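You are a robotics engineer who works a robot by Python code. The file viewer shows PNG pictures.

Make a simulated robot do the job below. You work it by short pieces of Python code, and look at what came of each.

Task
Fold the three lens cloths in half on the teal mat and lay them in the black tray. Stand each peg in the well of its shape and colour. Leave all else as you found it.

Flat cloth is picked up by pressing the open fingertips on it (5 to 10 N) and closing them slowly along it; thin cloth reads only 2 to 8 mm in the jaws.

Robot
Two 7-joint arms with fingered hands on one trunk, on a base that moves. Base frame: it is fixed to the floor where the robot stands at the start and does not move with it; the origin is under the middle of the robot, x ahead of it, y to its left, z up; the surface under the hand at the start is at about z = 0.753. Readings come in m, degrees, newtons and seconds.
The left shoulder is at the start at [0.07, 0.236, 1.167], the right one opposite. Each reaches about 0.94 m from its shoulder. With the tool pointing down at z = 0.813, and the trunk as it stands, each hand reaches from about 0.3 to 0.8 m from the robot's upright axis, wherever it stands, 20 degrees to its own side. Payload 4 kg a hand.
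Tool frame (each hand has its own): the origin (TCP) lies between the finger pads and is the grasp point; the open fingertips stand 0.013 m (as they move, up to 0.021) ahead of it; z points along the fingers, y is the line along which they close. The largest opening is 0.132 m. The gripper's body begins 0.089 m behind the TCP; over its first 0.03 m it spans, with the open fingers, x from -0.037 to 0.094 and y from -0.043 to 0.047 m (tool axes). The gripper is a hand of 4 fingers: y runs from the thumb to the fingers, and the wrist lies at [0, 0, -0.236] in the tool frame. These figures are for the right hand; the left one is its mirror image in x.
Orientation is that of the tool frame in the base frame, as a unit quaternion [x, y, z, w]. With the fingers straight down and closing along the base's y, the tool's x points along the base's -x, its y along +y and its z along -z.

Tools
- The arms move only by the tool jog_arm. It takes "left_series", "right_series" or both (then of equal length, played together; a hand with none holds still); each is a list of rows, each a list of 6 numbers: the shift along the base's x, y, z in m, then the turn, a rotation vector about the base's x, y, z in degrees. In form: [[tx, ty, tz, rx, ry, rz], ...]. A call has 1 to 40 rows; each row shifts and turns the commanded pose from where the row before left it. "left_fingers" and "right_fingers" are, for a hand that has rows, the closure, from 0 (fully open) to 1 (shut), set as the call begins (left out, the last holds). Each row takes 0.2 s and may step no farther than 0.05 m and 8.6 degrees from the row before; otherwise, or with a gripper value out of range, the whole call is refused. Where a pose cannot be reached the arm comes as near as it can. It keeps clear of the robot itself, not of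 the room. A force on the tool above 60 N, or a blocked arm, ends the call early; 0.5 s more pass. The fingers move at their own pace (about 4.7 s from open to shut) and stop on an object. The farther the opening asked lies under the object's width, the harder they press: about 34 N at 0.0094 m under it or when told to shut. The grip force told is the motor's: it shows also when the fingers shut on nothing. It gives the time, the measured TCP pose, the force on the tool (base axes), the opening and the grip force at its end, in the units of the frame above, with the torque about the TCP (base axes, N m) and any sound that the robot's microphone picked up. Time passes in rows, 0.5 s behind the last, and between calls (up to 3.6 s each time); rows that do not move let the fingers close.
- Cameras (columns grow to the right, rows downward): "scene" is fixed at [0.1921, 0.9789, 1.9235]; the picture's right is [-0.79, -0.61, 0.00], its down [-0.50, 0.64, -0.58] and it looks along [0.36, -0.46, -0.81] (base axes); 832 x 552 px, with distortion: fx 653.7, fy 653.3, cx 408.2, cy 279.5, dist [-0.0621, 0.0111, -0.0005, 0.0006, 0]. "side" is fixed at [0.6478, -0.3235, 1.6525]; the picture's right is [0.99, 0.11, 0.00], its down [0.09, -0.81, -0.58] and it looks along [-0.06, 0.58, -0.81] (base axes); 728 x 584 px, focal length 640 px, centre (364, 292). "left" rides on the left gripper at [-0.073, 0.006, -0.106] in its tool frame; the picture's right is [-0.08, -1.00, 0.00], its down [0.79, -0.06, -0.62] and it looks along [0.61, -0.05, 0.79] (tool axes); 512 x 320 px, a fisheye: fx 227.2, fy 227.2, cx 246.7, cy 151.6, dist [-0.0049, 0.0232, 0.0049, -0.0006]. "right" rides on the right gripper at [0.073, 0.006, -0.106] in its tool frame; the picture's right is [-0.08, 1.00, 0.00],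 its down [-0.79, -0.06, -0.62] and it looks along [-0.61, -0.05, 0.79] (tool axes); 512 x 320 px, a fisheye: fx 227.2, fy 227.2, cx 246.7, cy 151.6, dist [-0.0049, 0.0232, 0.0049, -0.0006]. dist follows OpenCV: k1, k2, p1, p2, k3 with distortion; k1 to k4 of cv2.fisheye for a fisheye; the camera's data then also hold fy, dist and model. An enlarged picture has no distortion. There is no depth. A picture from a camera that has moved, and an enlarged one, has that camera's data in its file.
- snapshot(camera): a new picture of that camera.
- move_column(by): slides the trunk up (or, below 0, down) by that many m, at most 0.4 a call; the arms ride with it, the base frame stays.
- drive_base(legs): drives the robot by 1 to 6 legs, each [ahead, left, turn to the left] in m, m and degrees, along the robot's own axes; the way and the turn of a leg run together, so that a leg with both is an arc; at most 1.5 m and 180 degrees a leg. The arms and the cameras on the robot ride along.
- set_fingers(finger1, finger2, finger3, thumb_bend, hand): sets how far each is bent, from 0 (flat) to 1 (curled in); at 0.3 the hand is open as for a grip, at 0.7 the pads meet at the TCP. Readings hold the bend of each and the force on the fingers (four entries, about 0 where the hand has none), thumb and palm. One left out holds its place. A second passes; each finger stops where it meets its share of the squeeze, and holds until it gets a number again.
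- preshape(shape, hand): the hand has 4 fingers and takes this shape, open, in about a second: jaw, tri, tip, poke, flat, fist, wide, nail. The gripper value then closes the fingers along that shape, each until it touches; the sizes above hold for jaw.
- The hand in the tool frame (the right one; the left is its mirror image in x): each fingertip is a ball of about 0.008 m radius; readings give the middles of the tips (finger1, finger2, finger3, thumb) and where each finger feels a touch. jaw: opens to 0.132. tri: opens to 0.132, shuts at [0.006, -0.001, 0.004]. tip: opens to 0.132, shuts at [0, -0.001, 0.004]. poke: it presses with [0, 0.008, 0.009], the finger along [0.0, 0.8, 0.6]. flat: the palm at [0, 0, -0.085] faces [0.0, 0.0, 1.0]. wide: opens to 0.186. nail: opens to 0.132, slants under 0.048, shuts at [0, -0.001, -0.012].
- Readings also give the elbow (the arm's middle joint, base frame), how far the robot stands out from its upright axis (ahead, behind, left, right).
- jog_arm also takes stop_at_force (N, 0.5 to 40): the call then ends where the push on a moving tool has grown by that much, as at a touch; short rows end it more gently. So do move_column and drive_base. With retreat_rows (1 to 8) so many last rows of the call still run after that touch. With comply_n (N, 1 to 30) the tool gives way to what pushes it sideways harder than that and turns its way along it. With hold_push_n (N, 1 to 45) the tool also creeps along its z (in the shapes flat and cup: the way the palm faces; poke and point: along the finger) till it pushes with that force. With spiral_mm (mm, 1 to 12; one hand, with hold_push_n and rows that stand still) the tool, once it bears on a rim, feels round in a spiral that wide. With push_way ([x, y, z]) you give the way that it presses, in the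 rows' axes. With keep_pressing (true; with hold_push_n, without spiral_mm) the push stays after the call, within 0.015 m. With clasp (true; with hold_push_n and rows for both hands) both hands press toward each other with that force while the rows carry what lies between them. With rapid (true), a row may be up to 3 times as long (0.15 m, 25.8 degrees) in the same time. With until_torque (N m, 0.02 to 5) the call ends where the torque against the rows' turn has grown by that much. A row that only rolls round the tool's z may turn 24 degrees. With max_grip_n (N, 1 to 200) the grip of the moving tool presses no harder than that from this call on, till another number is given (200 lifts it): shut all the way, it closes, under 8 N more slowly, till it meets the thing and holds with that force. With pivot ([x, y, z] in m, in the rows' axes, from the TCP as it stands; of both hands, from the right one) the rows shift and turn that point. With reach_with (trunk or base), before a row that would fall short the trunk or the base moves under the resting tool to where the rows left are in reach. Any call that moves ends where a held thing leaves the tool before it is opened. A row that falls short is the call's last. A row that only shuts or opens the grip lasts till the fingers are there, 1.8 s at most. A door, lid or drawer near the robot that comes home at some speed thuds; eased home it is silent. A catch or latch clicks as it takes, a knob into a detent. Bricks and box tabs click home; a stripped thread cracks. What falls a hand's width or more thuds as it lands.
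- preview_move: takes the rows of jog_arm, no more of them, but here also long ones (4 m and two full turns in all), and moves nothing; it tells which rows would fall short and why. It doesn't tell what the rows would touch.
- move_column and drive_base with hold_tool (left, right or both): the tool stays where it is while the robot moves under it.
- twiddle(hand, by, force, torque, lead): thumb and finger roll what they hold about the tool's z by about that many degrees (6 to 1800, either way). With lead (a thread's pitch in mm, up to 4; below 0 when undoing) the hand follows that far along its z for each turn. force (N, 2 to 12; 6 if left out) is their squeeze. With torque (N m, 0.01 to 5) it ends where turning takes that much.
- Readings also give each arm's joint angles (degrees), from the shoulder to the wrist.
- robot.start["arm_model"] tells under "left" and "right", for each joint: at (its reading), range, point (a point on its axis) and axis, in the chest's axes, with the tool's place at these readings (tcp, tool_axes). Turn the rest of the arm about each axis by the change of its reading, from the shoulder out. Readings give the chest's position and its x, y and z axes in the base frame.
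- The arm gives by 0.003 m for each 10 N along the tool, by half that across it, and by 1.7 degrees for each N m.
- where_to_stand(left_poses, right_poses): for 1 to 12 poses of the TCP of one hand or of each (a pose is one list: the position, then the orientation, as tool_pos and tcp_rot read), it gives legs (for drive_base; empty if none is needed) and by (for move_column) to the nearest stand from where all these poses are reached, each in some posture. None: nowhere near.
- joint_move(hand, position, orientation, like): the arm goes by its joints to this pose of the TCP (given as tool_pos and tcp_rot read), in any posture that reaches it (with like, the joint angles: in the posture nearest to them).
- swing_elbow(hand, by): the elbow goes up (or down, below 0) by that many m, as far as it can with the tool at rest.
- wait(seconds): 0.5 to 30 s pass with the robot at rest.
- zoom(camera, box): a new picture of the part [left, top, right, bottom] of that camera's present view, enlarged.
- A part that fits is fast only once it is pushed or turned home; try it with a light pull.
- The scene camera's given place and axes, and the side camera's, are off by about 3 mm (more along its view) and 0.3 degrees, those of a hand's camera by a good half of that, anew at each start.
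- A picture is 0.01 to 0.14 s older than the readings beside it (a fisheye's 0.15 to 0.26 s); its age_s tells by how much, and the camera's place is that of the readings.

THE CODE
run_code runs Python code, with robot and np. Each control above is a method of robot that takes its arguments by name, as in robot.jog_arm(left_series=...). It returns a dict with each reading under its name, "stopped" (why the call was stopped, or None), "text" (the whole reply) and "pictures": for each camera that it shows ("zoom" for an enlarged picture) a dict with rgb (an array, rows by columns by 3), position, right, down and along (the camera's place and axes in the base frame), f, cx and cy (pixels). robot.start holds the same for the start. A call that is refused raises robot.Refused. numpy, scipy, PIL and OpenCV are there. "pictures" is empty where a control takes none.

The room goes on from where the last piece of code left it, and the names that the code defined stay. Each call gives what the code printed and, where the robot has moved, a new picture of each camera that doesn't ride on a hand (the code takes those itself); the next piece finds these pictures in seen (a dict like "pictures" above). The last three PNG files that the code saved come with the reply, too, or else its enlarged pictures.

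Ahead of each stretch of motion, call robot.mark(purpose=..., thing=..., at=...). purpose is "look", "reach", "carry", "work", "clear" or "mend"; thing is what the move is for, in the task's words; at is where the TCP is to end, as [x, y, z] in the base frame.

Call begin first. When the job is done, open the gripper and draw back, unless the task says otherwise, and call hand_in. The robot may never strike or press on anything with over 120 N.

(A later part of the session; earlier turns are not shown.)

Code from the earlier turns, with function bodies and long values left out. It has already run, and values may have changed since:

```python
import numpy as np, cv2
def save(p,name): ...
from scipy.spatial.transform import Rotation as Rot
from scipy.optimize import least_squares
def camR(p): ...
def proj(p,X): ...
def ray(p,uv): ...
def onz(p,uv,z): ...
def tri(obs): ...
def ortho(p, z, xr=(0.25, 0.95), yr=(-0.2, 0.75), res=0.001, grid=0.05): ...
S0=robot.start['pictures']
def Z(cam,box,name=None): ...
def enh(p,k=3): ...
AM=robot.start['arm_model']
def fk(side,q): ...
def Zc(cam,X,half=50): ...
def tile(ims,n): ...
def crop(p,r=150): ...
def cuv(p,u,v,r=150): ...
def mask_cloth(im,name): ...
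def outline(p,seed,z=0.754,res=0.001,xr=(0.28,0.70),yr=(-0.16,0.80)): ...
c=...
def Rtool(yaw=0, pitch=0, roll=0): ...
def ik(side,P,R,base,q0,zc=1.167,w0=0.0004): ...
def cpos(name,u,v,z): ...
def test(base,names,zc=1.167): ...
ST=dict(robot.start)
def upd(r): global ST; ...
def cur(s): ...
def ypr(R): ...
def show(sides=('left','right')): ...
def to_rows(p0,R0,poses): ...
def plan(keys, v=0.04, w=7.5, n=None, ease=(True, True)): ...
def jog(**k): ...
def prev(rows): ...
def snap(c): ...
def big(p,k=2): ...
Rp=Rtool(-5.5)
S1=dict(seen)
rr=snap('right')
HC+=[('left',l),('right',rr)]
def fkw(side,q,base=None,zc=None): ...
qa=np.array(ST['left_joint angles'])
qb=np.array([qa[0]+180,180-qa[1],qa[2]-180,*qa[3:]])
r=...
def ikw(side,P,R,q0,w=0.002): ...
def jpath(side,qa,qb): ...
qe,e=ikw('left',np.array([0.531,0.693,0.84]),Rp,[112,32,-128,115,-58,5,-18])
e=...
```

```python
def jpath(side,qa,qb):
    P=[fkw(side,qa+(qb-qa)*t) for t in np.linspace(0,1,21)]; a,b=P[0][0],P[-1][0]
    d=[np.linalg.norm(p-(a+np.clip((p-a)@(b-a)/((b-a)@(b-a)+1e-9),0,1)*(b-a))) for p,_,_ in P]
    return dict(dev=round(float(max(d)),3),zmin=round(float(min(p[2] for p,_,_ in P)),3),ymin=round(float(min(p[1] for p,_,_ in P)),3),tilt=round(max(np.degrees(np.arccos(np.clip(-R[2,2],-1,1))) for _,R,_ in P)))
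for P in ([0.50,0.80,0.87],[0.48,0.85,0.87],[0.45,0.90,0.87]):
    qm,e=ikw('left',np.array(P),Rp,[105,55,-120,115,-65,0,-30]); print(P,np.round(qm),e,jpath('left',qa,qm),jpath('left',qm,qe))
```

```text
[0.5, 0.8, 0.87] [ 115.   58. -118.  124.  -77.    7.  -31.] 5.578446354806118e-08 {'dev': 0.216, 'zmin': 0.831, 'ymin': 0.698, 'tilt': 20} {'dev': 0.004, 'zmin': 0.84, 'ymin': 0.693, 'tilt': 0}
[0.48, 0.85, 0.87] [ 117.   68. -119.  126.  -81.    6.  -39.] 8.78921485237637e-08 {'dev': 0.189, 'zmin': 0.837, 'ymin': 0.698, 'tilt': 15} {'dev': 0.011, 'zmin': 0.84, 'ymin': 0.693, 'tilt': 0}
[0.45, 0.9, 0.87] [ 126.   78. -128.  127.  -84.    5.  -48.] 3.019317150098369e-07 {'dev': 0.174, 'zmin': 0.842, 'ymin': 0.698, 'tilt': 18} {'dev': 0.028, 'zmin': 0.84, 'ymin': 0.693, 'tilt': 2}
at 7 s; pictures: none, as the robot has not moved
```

```python
robot.mark(purpose='mend',thing='left arm posture, to reach the pink lens cloth and the tray',at=[0.531,0.693,0.82])
ok=False
for P,like in (([0.48,0.85,0.87],[110,67,-113,126,-78,3,-39]),([0.45,0.90,0.87],[100,77,-102,127,-76,0,-48])):
    try:
        r=upd(robot.joint_move(hand='left',position=P,orientation=list(Rot.from_matrix(Rp).as_quat()),like=like)); show(('left',)); ok=True; break
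    except robot.Refused as e: print('REFUSED',e)
if ok and ST['left_joint angles'][1]<88:
    rows=plan({'left':[([0.531,0.693,0.84],Rp)]}); prev(rows)
    jog(**rows); show()
    l=snap('left'); HC.append(('left',l)); save(tile([ortho(p,0.754,(0.33,0.73),(0.40,0.82),0.0008) for p in (l,rr)],2),'z2.png')
```

```text
t 14.6 stopped None base [0.0655, 0.5123, -0.7] chest [0.0724, 0.5144, 1.168]
  left [0.48   0.8501 0.8693] ypr [-5.3 -0.1 -0.3] F [0.0, 0.0, 0.1] gap 0.0493 grip 0.0 ff [0.0, 0.1, 0.0, 0.0, 0.0, 0.0] q [118.3, 67.3, -120.7, 126.4, -80.2, 6.1, -38.3]
every row is in reach
left fingertips at the last pose, as now bent (base frame): [[0.501, 0.719, 0.836], [0.499, 0.696, 0.836], [0.497, 0.673, 0.835], [0.566, 0.689, 0.837]]
t 16.5 stopped None base [0.0655, 0.5123, -0.7] chest [0.073, 0.5139, 1.1667]
  left [0.5313 0.6926 0.8405] ypr [-5.7  0.1  0.3] F [0.0, 0.2, 0.1] gap 0.0493 grip 0.0 ff [0.0, 0.0, 0.0, 0.0, 0.0, 0.0] q [107.7, 38.2, -115.0, 117.6, -71.7, 5.4, -18.2]
  right [0.5135 0.5297 0.8403] ypr [-5.8 -0.1  0.1] F [-0.6, -0.1, 0.1] gap 0.0508 grip 0.1 ff [0.0, 0.0, 0.0, 0.0, 0.1, 0.1] q [122.7, -2.2, -130.3, 107.7, -42.0, 20.0, 22.2]
at 16 s; pictures: scene, side, z2.png
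```

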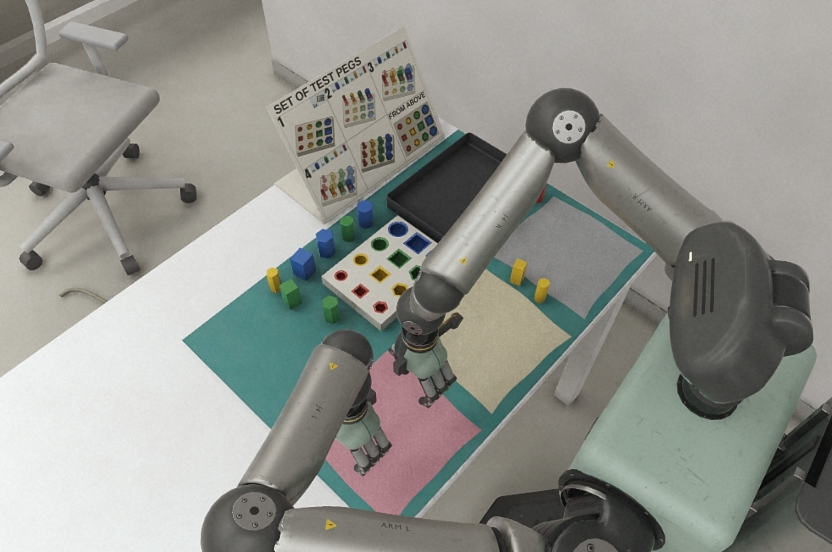

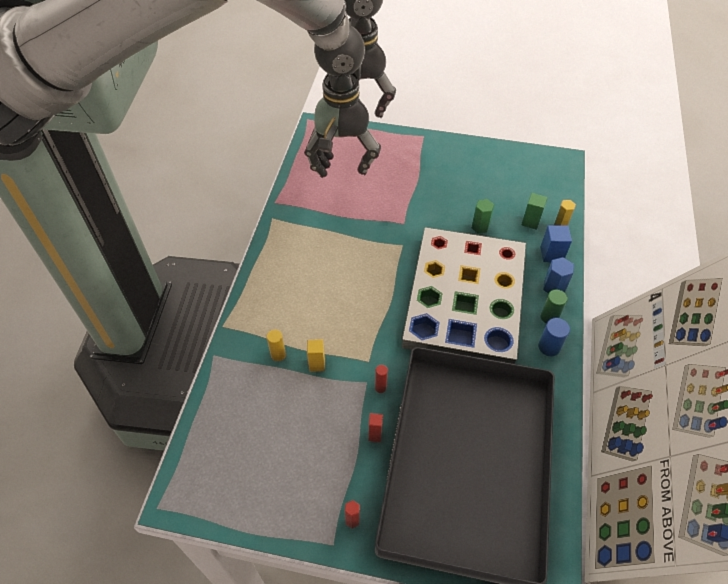

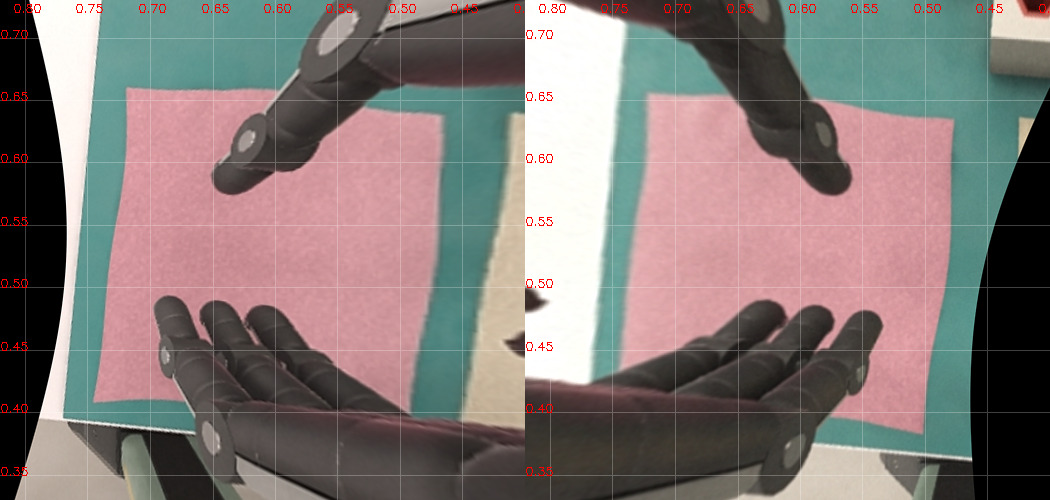

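```python
robot.mark(purpose='reach',thing='pink lens cloth',at=[0.5325,0.693,0.767])
Rq=Rtool(-6,-1.2)
jog(**plan({'left':[([0.5325,0.693,0.774],Rq)],'right':[([0.5135,0.529,0.774],Rq)]},v=0.025)); show()
still=lambda n:[[0,0,0,0,0,0]]*n
r=jog(left_series=still(5),right_series=still(5),hold_push_n=7); show(); print(r['text'])
l=snap('left'); rr=snap('right'); save(tile([big(l,1.5),big(rr,1.5)],1),'z1.png')
```

```text
t 17.9 stopped None base [0.0655, 0.5123, -0.7] chest [0.0731, 0.5138, 1.1667]
  left [0.5326 0.6937 0.7733] ypr [-6.2 -1.3 -0.2] F [-0.1, 0.0, 0.2] gap 0.0493 grip 0.0 ff [0.0, 0.1, 0.0, 0.1, 0.1, 0.0] q [100.5, 36.3, -119.2, 112.2, -66.0, 0.5, -22.3]
  right [0.5133 0.5283 0.7745] ypr [-5.7 -1.  -0.1] F [-0.4, -0.1, 0.1] gap 0.0508 grip 0.0 ff [0.1, 0.0, 0.0, 0.0, 0.1, 0.0] q [110.3, -1.5, -129.3, 102.7, -47.1, 12.8, 17.0]
t 19.4 stopped None base [0.0655, 0.5123, -0.7] chest [0.0717, 0.5136, 1.1666]
  left [0.533  0.6933 0.7715] ypr [-6.2 -0.6 -0.2] F [0.5, 2.3, 7.3] gap 0.0493 grip 0.0 ff [0.0, 0.0, 0.1, 0.0, 0.0, 0.0] q [100.2, 36.3, -119.2, 112.2, -65.7, -0.3, -22.2]
  right [0.5138 0.5289 0.7664] ypr [-5.8 -0.7  0. ] F [-1.0, -0.3, 7.2] gap 0.0504 grip 0.1 ff [0.0, 0.1, 0.0, 0.0, 0.0, 0.1] q [109.3, -1.8, -129.8, 102.0, -46.9, 11.8, 16.7]
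clock: 19.4
left_tool_pos: [0.533, 0.6933, 0.7715]
left_tcp_rot: [-0.668, 0.744, 0.003, -0.005]
left_force: [0.5, 2.3, 7.3]
left_mean force: [0.47, 1.53, 5.19]
left_moment: [-0.02, -0.25, 0.07]
left_finger_gap: 0.0493
left_gripper_force: 0.0
left_shape: jaw
left_bend: [0.55, 0.55, 0.55, 0.55]
left_finger forces: [0.0, 0.0, 0.1, 0.0, 0.0, 0.0]
left_fingertips: [[-0.0227, 0.032, 0.0051], [-0.0001, 0.0319, 0.0043], [0.0232, 0.0332, 0.0057], [-0.0004, -0.0353, 0.0034]]
left_joint angles: [100.2, 36.3, -119.2, 112.2, -65.7, -0.3, -22.2]
left_elbow: [0.4348, 0.93, 1.204]
right_tool_pos: [0.5138, 0.5289, 0.7664]
right_tcp_rot: [-0.671, 0.742, 0.005, -0.004]
right_force: [-1.0, -0.3, 7.2]
right_mean force: [-0.45, -0.15, 2.85]
right_moment: [0.02, -0.29, -0.01]
right_finger_gap: 0.0504
right_gripper_force: 0.1
right_shape: jaw
right_bend: [0.55, 0.55, 0.55, 0.55]
right_finger forces: [0.0, 0.1, 0.0, 0.0, 0.0, 0.1]
right_fingertips: [[0.0234, 0.0328, 0.0059], [0.0, 0.0331, 0.0044], [-0.023, 0.033, 0.0051], [-0.0011, -0.034, 0.0032]]
right_joint angles: [109.3, -1.8, -129.8, 102.0, -46.9, 11.8, 16.7]
right_elbow: [0.471, 0.3102, 1.262]
left joints allow a turn about the tool's z of: [150.0, -200.0]
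right joints allow a turn about the tool's z of: [170.0, -200.0]
trunk travel left (down, up): [-0.646, 0.294]
robot x, y, heading: [0.0655, 0.5123, -0.7]
stands out: [0.54, 0.29, 0.5, 0.3]
chest position: [0.0717, 0.5136, 1.1666]
chest axes: [[1.0, -0.005, -0.0026], [0.005, 1.0, -0.001], [0.0026, 0.001, 1.0]]
at 19 s; pictures: scene, side, z1.png
```

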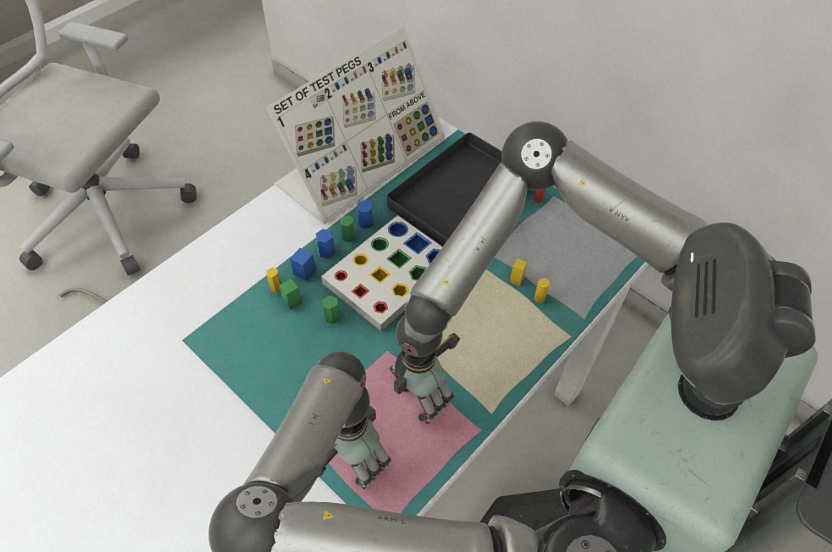

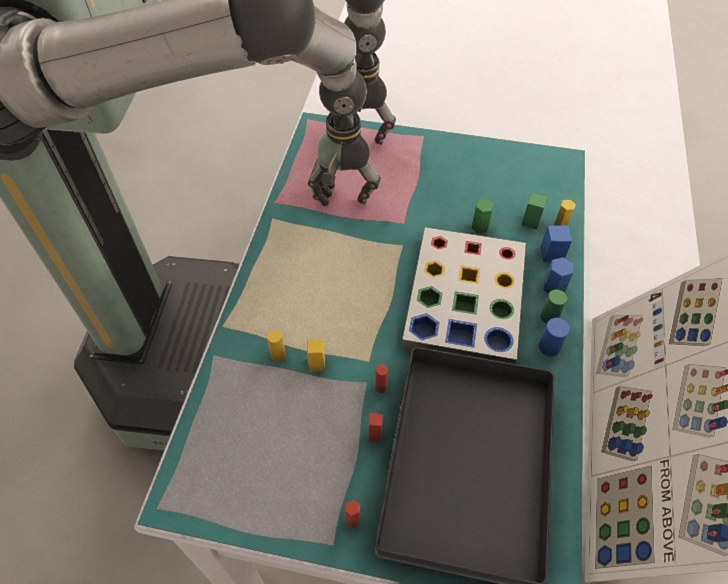

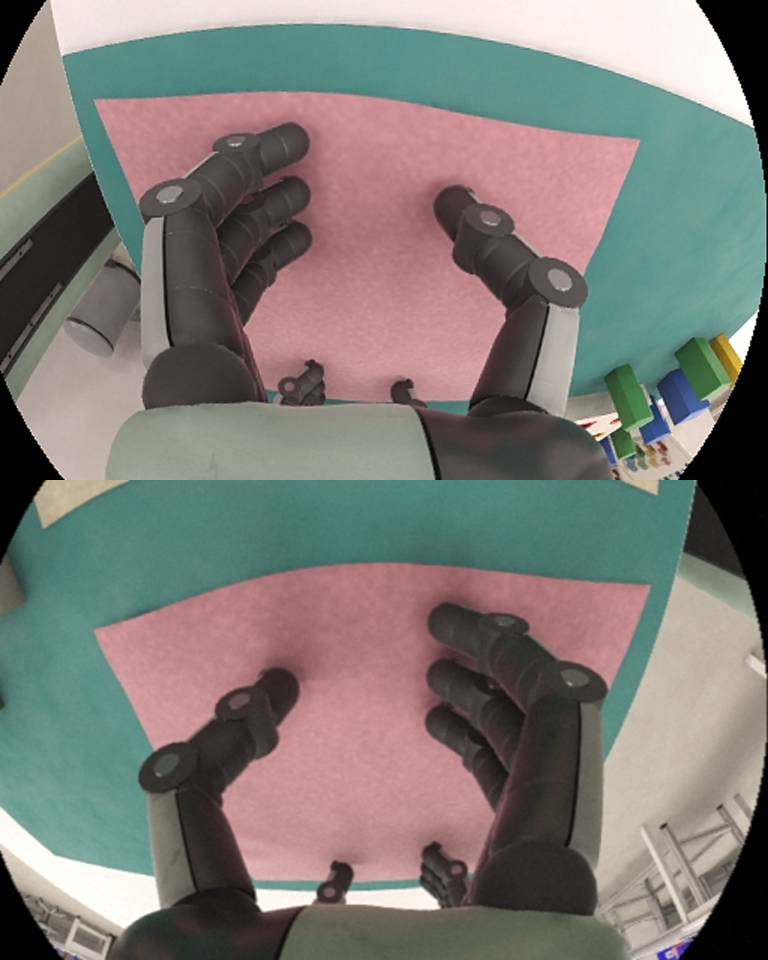

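```python
robot.mark(purpose='work',thing='pink lens cloth: pinch up its middle line',at=[0.533,0.693,0.770])
rw=[[0,0,0,0,-0.75,0]]*2+still(2)
r=jog(left_series=rw,right_series=rw,hold_push_n=7); show(); print(ST['left_moment'],ST['right_moment'])
```

```text
t 20.7 stopped None base [0.0655, 0.5122, -0.7] chest [0.072, 0.5135, 1.1665]
  left [0.533  0.6933 0.7713] ypr [-6.2  0.2  0.1] F [0.6, 1.0, 6.5] gap 0.0504 grip 0.1 ff [0.1, 0.0, 0.0, 0.0, 0.0, 0.0] q [100.2, 36.5, -119.2, 113.0, -65.6, -1.5, -21.7]
  right [0.5131 0.5288 0.7667] ypr [-5.7 -0.2 -0.1] F [-0.6, 0.6, 7.2] gap 0.0508 grip 0.0 ff [0.0, 0.0, 0.0, 0.0, 0.0, 0.1] q [109.4, -2.0, -129.7, 102.5, -47.1, 11.1, 17.2]
[-0.01, 0.15, -0.05] [-0.12, 0.22, -0.04]
at 21 s; pictures: scene, side
```

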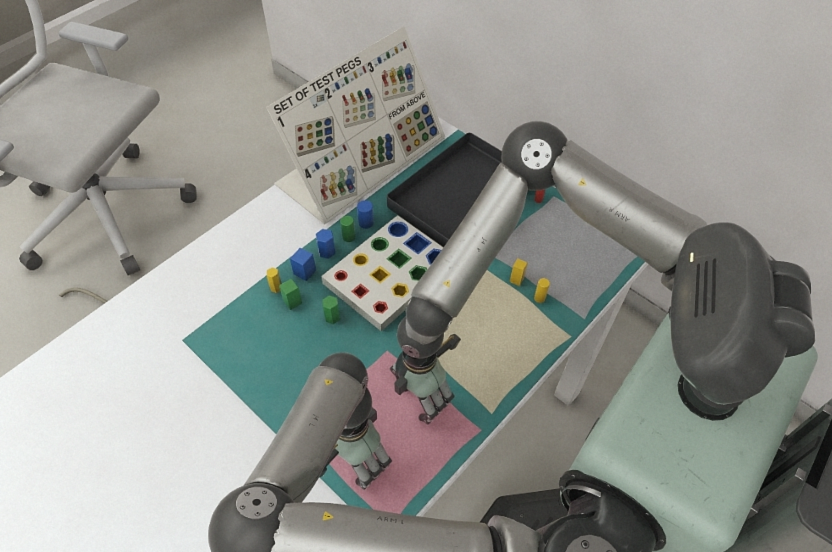

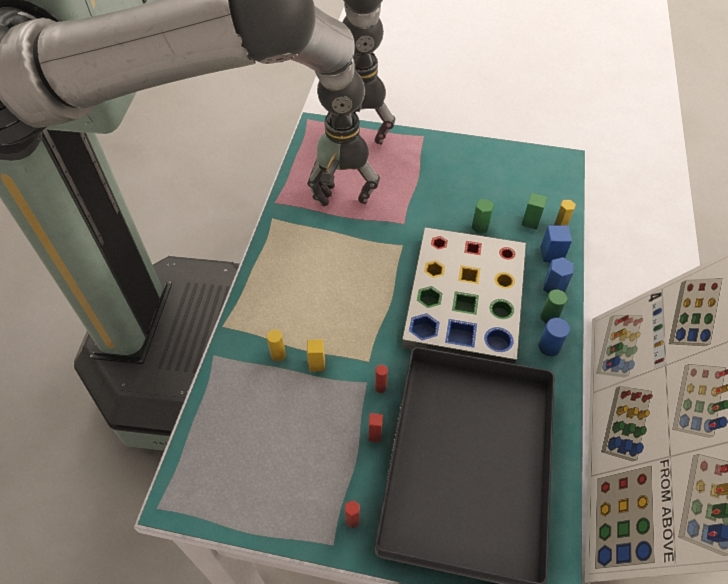

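```python
r=jog(left_series=[[0,0,0,0,0.45,0]]+still(10),right_series=[[0,0,0,0.2,0.7,0]]+still(10),hold_push_n=7,left_fingers=1.0,right_fingers=1.0); show(); print(ST['left_moment'],ST['right_moment'],ST['left_fingertips'],ST['right_fingertips'])
l=snap('left'); rr=snap('right'); save(tile([big(l,1.5),big(rr,1.5)],1),'z1.png')
Z('side',[260,100,440,240],'z2.png'); Z('scene',[280,330,500,540],'z3.png')
```

```text
t 23.5 stopped stopped in row 11 (left hand): the held thing left the tool; the commanded pose is now the measured one base [0.0656, 0.5123, -0.7] chest [0.073, 0.5137, 1.1665]
  left [0.5323 0.693  0.7714] ypr [-6.2 -0.   0. ] F [0.4, 0.5, 3.0] gap 0.0168 grip 0.0 ff [0.1, 0.1, 0.0, 0.0, 0.0, 0.0] q [100.2, 36.6, -119.1, 113.3, -65.7, -1.5, -21.5]
  right [0.5138 0.5286 0.7676] ypr [-5.7 -0.4  0.2] F [-0.3, -0.1, 0.2] gap 0.0238 grip 0.0 ff [0.0, 0.0, 0.1, 0.1, 0.0, 0.1] q [109.5, -1.6, -129.6, 102.7, -47.0, 11.1, 17.1]
[-0.01, -0.02, 0.0] [0.0, -0.07, 0.0] [[-0.0234, 0.0181, 0.0054], [0.0005, 0.0063, 0.0055], [0.0231, 0.0156, 0.0058], [-0.0002, -0.0198, 0.0028]] [[0.0226, 0.0325, 0.0058], [-0.0003, 0.0043, 0.0044], [-0.0234, 0.0054, 0.0049], [0.0004, -0.0284, 0.0032]]
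at 25 s; pictures: scene, side, z1.png, z2.png, z3.png
```

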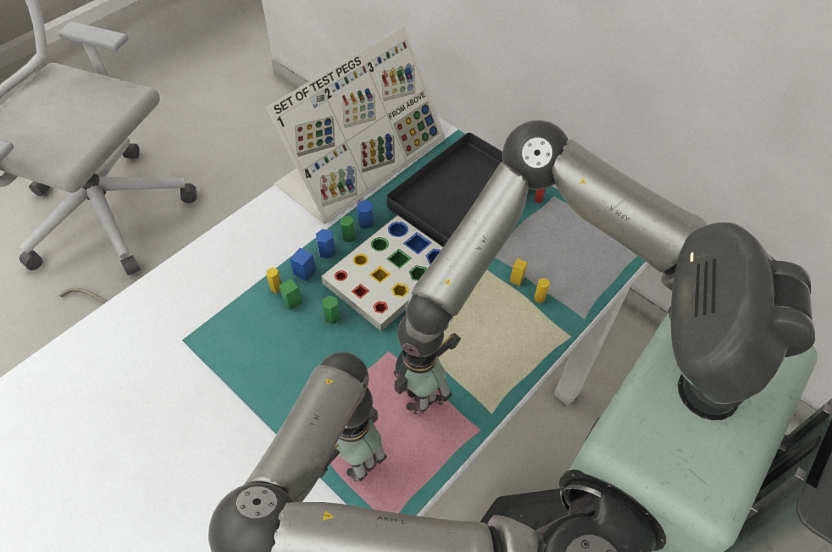

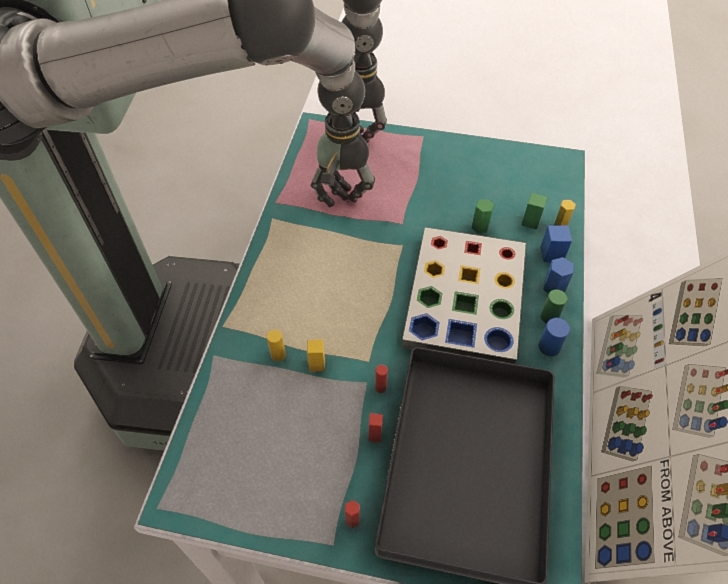

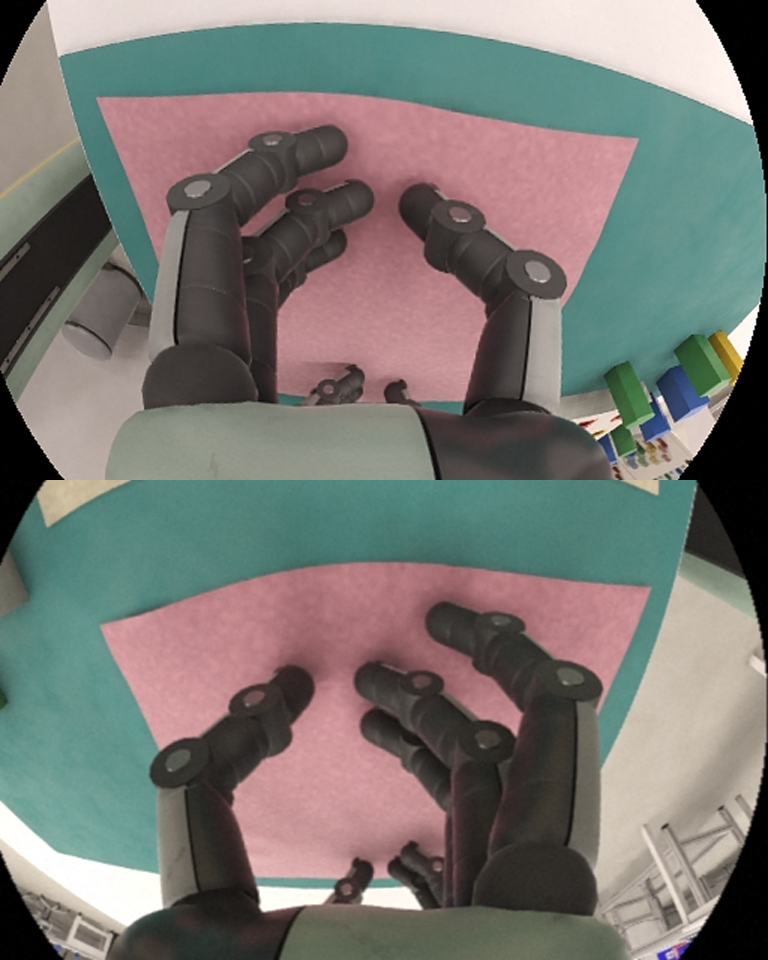

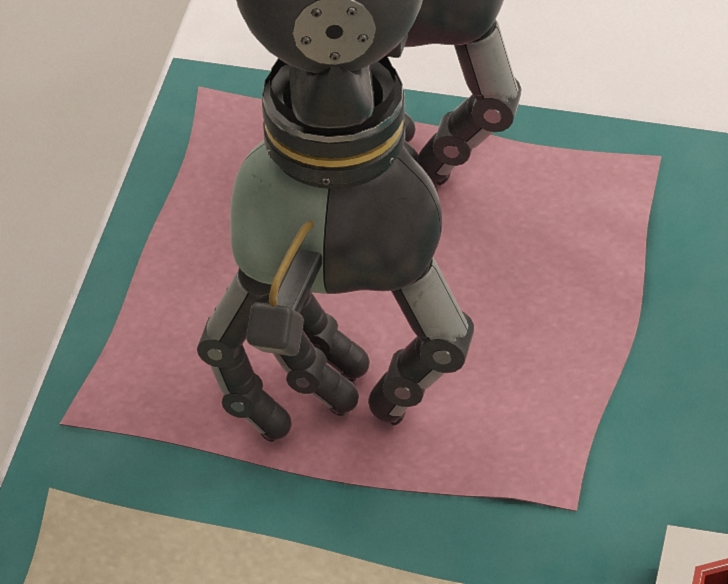

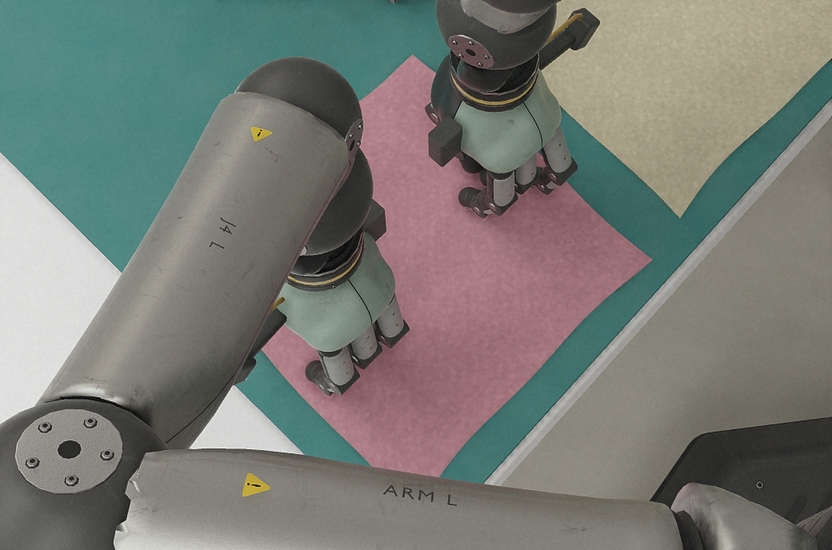

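```python
print(r['text'])
r2=robot.snapshot(camera='right'); print(r2['text'])
a=Z('side',[300,160,400,226],'z1.png')
b=Z('right',[150,50,370,200],'z2.png')
now=Z('side',[270,110,430,230])
d=np.abs(now['rgb'].astype(int)-c['rgb'].astype(int)).astype(np.uint8) if isinstance(c,dict) else None
o0=ortho(S1['side'],0.754,(0.35,0.70),(0.44,0.80),0.0006); o1=ortho(seen['side'],0.754,(0.35,0.70),(0.44,0.80),0.0006)
save(tile([o0,o1],2),'z3.png')
```

```text
clock: 23.5
left_tool_pos: [0.5323, 0.693, 0.7714]
left_tcp_rot: [-0.668, 0.744, 0.0, 0.0]
left_force: [0.4, 0.5, 3.0]
left_mean force: [-2.03, 0.45, 7.05]
left_moment: [-0.01, -0.02, 0.0]
left_finger_gap: 0.0168
left_gripper_force: 0.0
left_shape: jaw
left_bend: [0.64, 0.71, 0.65, 0.63]
left_finger forces: [0.1, 0.1, 0.0, 0.0, 0.0, 0.0]
left_fingertips: [[-0.0234, 0.0181, 0.0054], [0.0005, 0.0063, 0.0055], [0.0231, 0.0156, 0.0058], [-0.0002, -0.0198, 0.0028]]
left_joint angles: [100.2, 36.6, -119.1, 113.3, -65.7, -1.5, -21.5]
left_elbow: [0.4342, 0.931, 1.204]
right_tool_pos: [0.5138, 0.5286, 0.7676]
right_tcp_rot: [-0.671, 0.741, 0.004, -0.001]
right_force: [-0.3, -0.1, 0.2]
right_mean force: [0.18, 0.2, 6.87]
right_moment: [0.0, -0.07, 0.0]
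right_finger_gap: 0.0238
right_gripper_force: 0.0
right_shape: jaw
right_bend: [0.55, 0.71, 0.71, 0.59]
right_finger forces: [0.0, 0.0, 0.1, 0.1, 0.0, 0.1]
right_fingertips: [[0.0226, 0.0325, 0.0058], [-0.0003, 0.0043, 0.0044], [-0.0234, 0.0054, 0.0049], [0.0004, -0.0284, 0.0032]]
right_joint angles: [109.5, -1.6, -129.6, 102.7, -47.0, 11.1, 17.1]
right_elbow: [0.471, 0.3089, 1.2629]
left joints allow a turn about the tool's z of: [150.0, -200.0]
right joints allow a turn about the tool's z of: [170.0, -200.0]
trunk travel left (down, up): [-0.646, 0.294]
robot x, y, heading: [0.0656, 0.5123, -0.7]
stands out: [0.53, 0.29, 0.5, 0.3]
chest position: [0.073, 0.5137, 1.1665]
chest axes: [[1.0, -0.0051, -0.0036], [0.0051, 1.0, -0.0009], [0.0036, 0.0009, 1.0]]
stopped in row 11 (left hand): the held thing left the tool; the commanded pose is now the measured one
taken
at 25 s; pictures: z1.png, z2.png, z3.png
```

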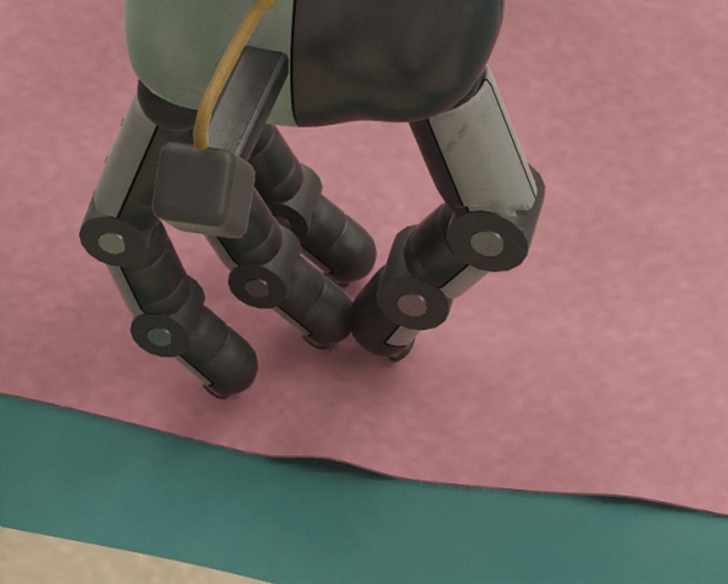

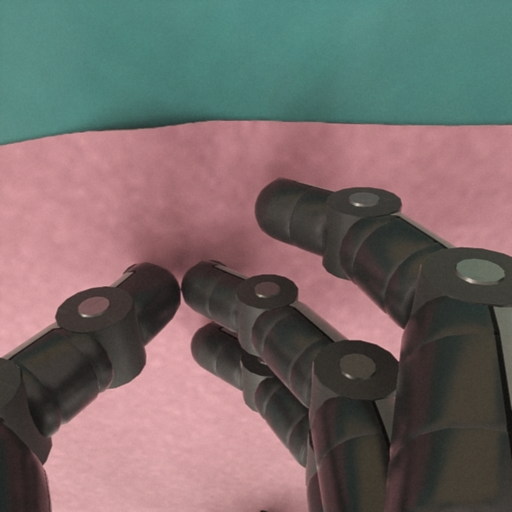

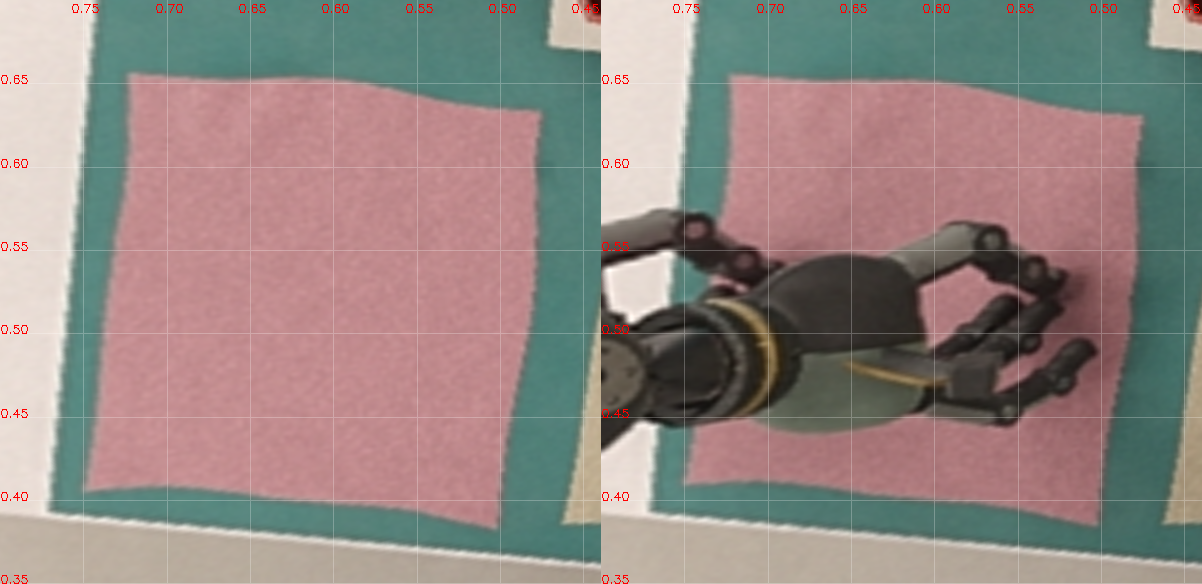

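```python
a=Z('left',[190,225,290,285],'z1.png')
b=Z('right',[210,220,310,280],'z2.png')
c4=Z('scene',[395,375,465,425],'z3.png')
print(a['f'],b['f'])
```

```text
1008.0 1014.6
at 25 s; pictures: z1.png, z2.png, z3.png
```

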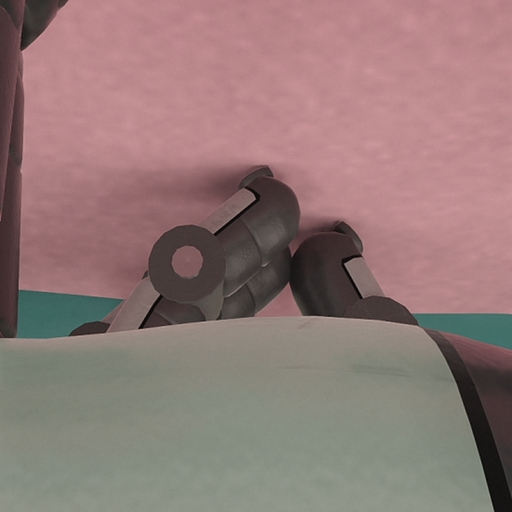

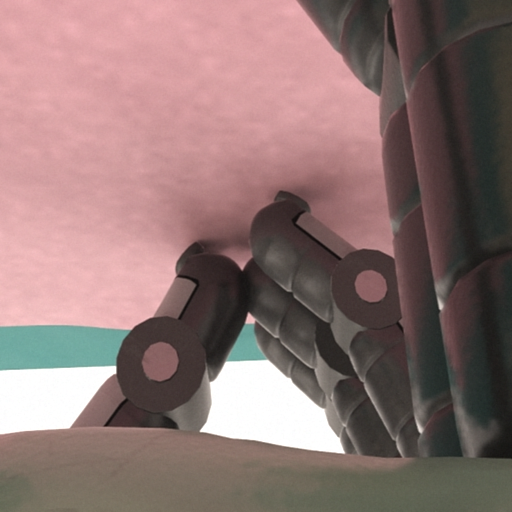

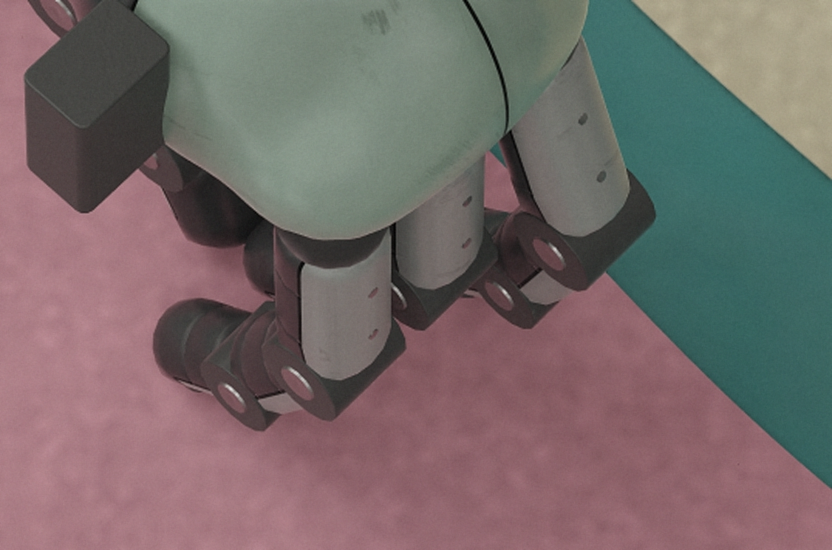

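```python
r=upd(robot.wait(seconds=0.5)); print(r['text'])
```

```text
clock: 25.2
left_tool_pos: [0.5341, 0.6927, 0.7731]
left_tcp_rot: [-0.668, 0.744, -0.002, 0.002]
left_force: [3.9, 0.3, 6.4]
left_mean force: [2.1, 0.49, 6.07]
left_moment: [-0.02, -0.04, -0.03]
left_finger_gap: 0.0
left_gripper_force: 33.9
left_shape: jaw
left_bend: [0.78, 0.69, 0.77, 0.7]
left_finger forces: [0.0, 0.0, 0.0, 0.0, 0.1, 0.0]
left_fingertips: [[-0.0219, -0.009, -0.0025], [-0.0003, 0.0093, 0.0072], [0.0223, -0.0074, -0.0022], [0.0001, -0.0006, 0.0008]]
left_joint angles: [100.4, 36.6, -119.0, 113.2, -65.7, -1.5, -21.6]
left_elbow: [0.434, 0.9309, 1.205]
right_tool_pos: [0.5147, 0.5285, 0.7679]
right_tcp_rot: [-0.67, 0.742, 0.003, 0.0]
right_force: [1.1, -0.4, 2.8]
right_mean force: [-0.36, -0.1, 2.1]
right_moment: [0.01, -0.12, 0.0]
right_finger_gap: 0.0
right_gripper_force: 0.1
right_shape: jaw
right_bend: [0.68, 0.72, 0.73, 0.7]
right_finger forces: [0.0, 0.1, 0.0, 0.0, 0.1, 0.1]
right_fingertips: [[0.023, 0.011, 0.0049], [-0.0003, 0.0021, 0.0063], [-0.0231, 0.0002, 0.0062], [-0.0002, -0.0123, 0.0038]]
right_joint angles: [109.5, -1.5, -129.6, 102.7, -47.0, 11.1, 17.0]
right_elbow: [0.471, 0.3079, 1.264]
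trunk travel left (down, up): [-0.646, 0.294]
robot x, y, heading: [0.0656, 0.5123, -0.7]
stands out: [0.52, 0.29, 0.5, 0.3]
chest position: [0.0731, 0.5136, 1.1667]
chest axes: [[1.0, -0.0052, -0.0037], [0.0052, 1.0, -0.0008], [0.0037, 0.0008, 1.0]]
at 25 s; pictures: scene, side
```

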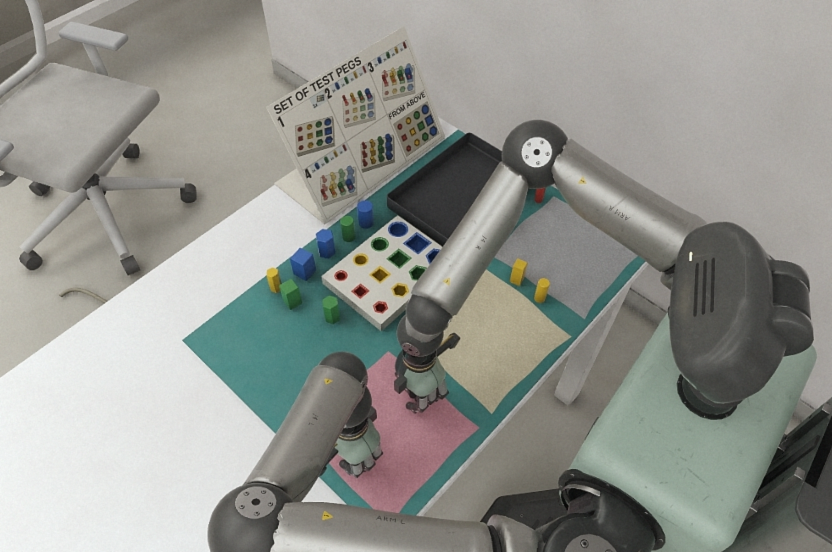

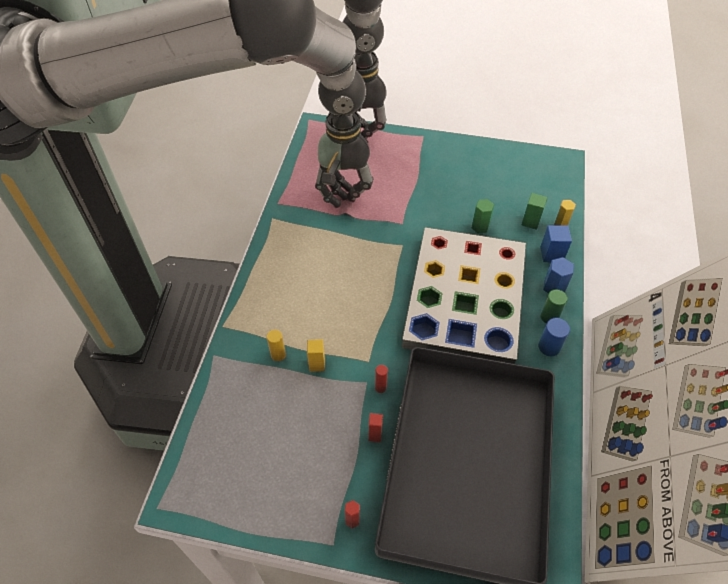

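```python
a=Z('side',[270,110,430,230],'z1.png')
b=Z('right',[130,30,390,220]); c4=Z('left',[120,30,380,220]); save(tile([b['rgb'],c4['rgb']],2),'z2.png')
a=Z('left',[190,225,290,285]); b=Z('right',[210,220,310,280]); save(tile([a['rgb'],b['rgb']],2),'z3.png')
```

```text
at 28 s; pictures: z1.png, z2.png, z3.png
```

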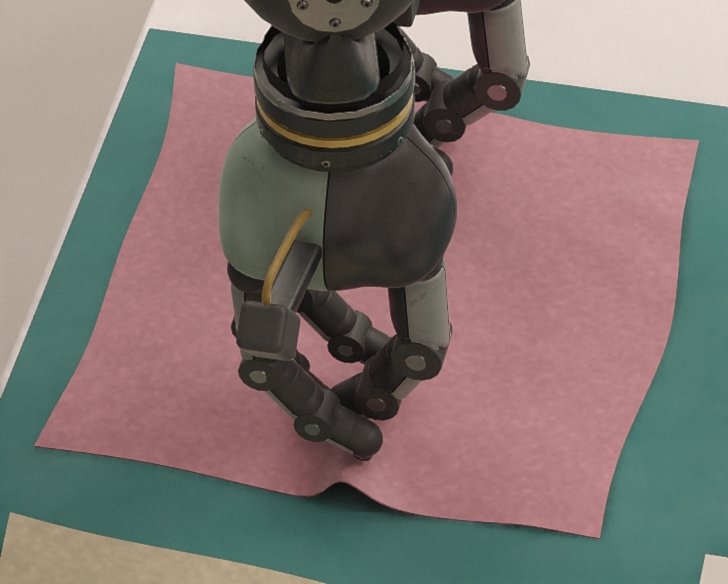

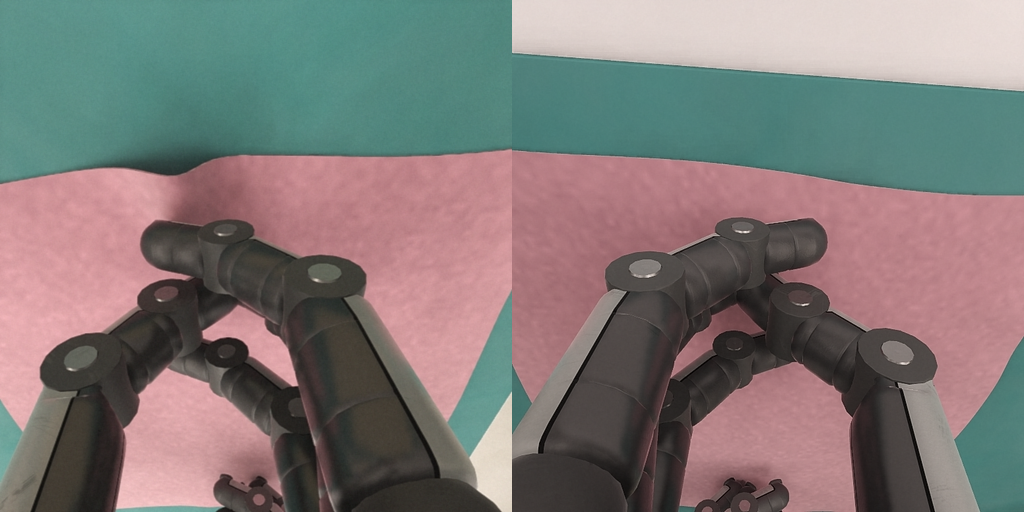

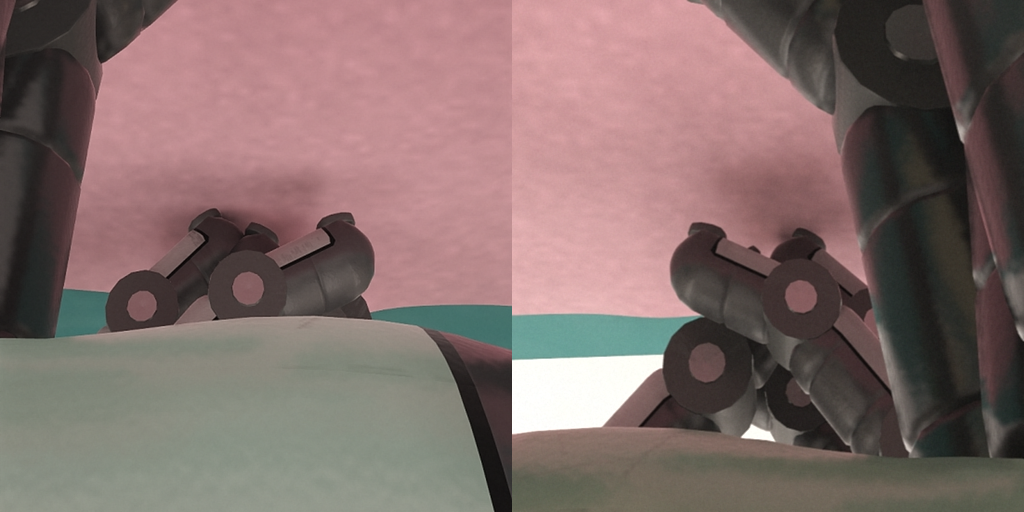

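```python
def toolcam(p,side,pose):
    P,R=pose; q=dict(p); q['position']=R.T@(p['position']-P)
    for k in ('right','down','along'): q[k]=R.T@p[k]
    return q
def onx(p,uv,x):
    d=ray(p,uv); t=(x-p['position'][0])/d[:,0]; return p['position']+d*t[:,None]
L0=toolcam(S0['left'],'left',(np.array(robot.start['left_tool_pos']),Rot.from_quat(robot.start['left_tcp_rot']).as_matrix()))
R0c=toolcam(S0['right'],'right',(np.array(robot.start['right_tool_pos']),Rot.from_quat(robot.start['right_tcp_rot']).as_matrix()))
print(L0['position'],L0['right'],L0['down'],L0['along'])
np.set_printoptions(precision=4,suppress=True,linewidth=200)
print('open finger joints',onx(L0,np.array([[193,268],[221,198]])/2,-0.032),'tip',onx(L0,np.array([[251,189]])/2,-0.023))
print('open thumb joints',onx(L0,np.array([[750,375],[744,298]])/2,-0.010),'tip',onx(L0,np.array([[721,281]])/2,0))
print('0.05 finger joints',onx(L0,np.array([[169,194],[237,143]])/1.5,-0.032),'tip',onx(L0,np.array([[289,143]])/1.5,-0.023))
print('0.05 thumb joints',onx(L0,np.array([[561,280],[490,217]])/1.5,-0.010),'tip',onx(L0,np.array([[455,206]])/1.5,0))
def sideview(p,x,yr=(-0.11,0.11),zr=(-0.10,0.04),res=0.0003):
    ys=np.arange(yr[0],yr[1],res); zs=np.arange(zr[0],zr[1],res); Zg,Yg=np.meshgrid(zs,ys,indexing='ij')
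    uv=proj(p,np.stack([np.full(Zg.size,x),Yg.ravel(),Zg.ravel()],1)).reshape(len(zs),len(ys),2).astype(np.float32)
    return cv2.remap(p['rgb'],uv[...,0],uv[...,1],cv2.INTER_CUBIC)
L1=dict(L0); L1['rgb']=HC[-1][1]['rgb']
save(tile([sideview(L0,-0.023),sideview(L1,-0.023),sideview(L0,0),sideview(L1,0)],2),'z1.png')
```

```text
[-0.07366816  0.00567661 -0.10596381] [-0.07557857 -0.99712655  0.00143801] [ 0.78431408 -0.06031471 -0.6174572 ] [ 0.61572347 -0.04554644  0.78665752]
open finger joints [[-0.032   0.0564 -0.0478]
 [-0.032   0.0662 -0.0193]] tip [[-0.023   0.0721  0.0052]]
open thumb joints [[-0.01   -0.0567 -0.045 ]
 [-0.01   -0.0692 -0.0154]] tip [[ 0.     -0.0757  0.0075]]
0.05 finger joints [[-0.032   0.051  -0.0445]
 [-0.032   0.0428 -0.0156]] tip [[-0.023   0.0311  0.0049]]
0.05 thumb joints [[-0.01   -0.0564 -0.0445]
 [-0.01   -0.0407 -0.0147]] tip [[ 0.     -0.0342  0.0055]]
at 28 s; pictures: z1.png
```

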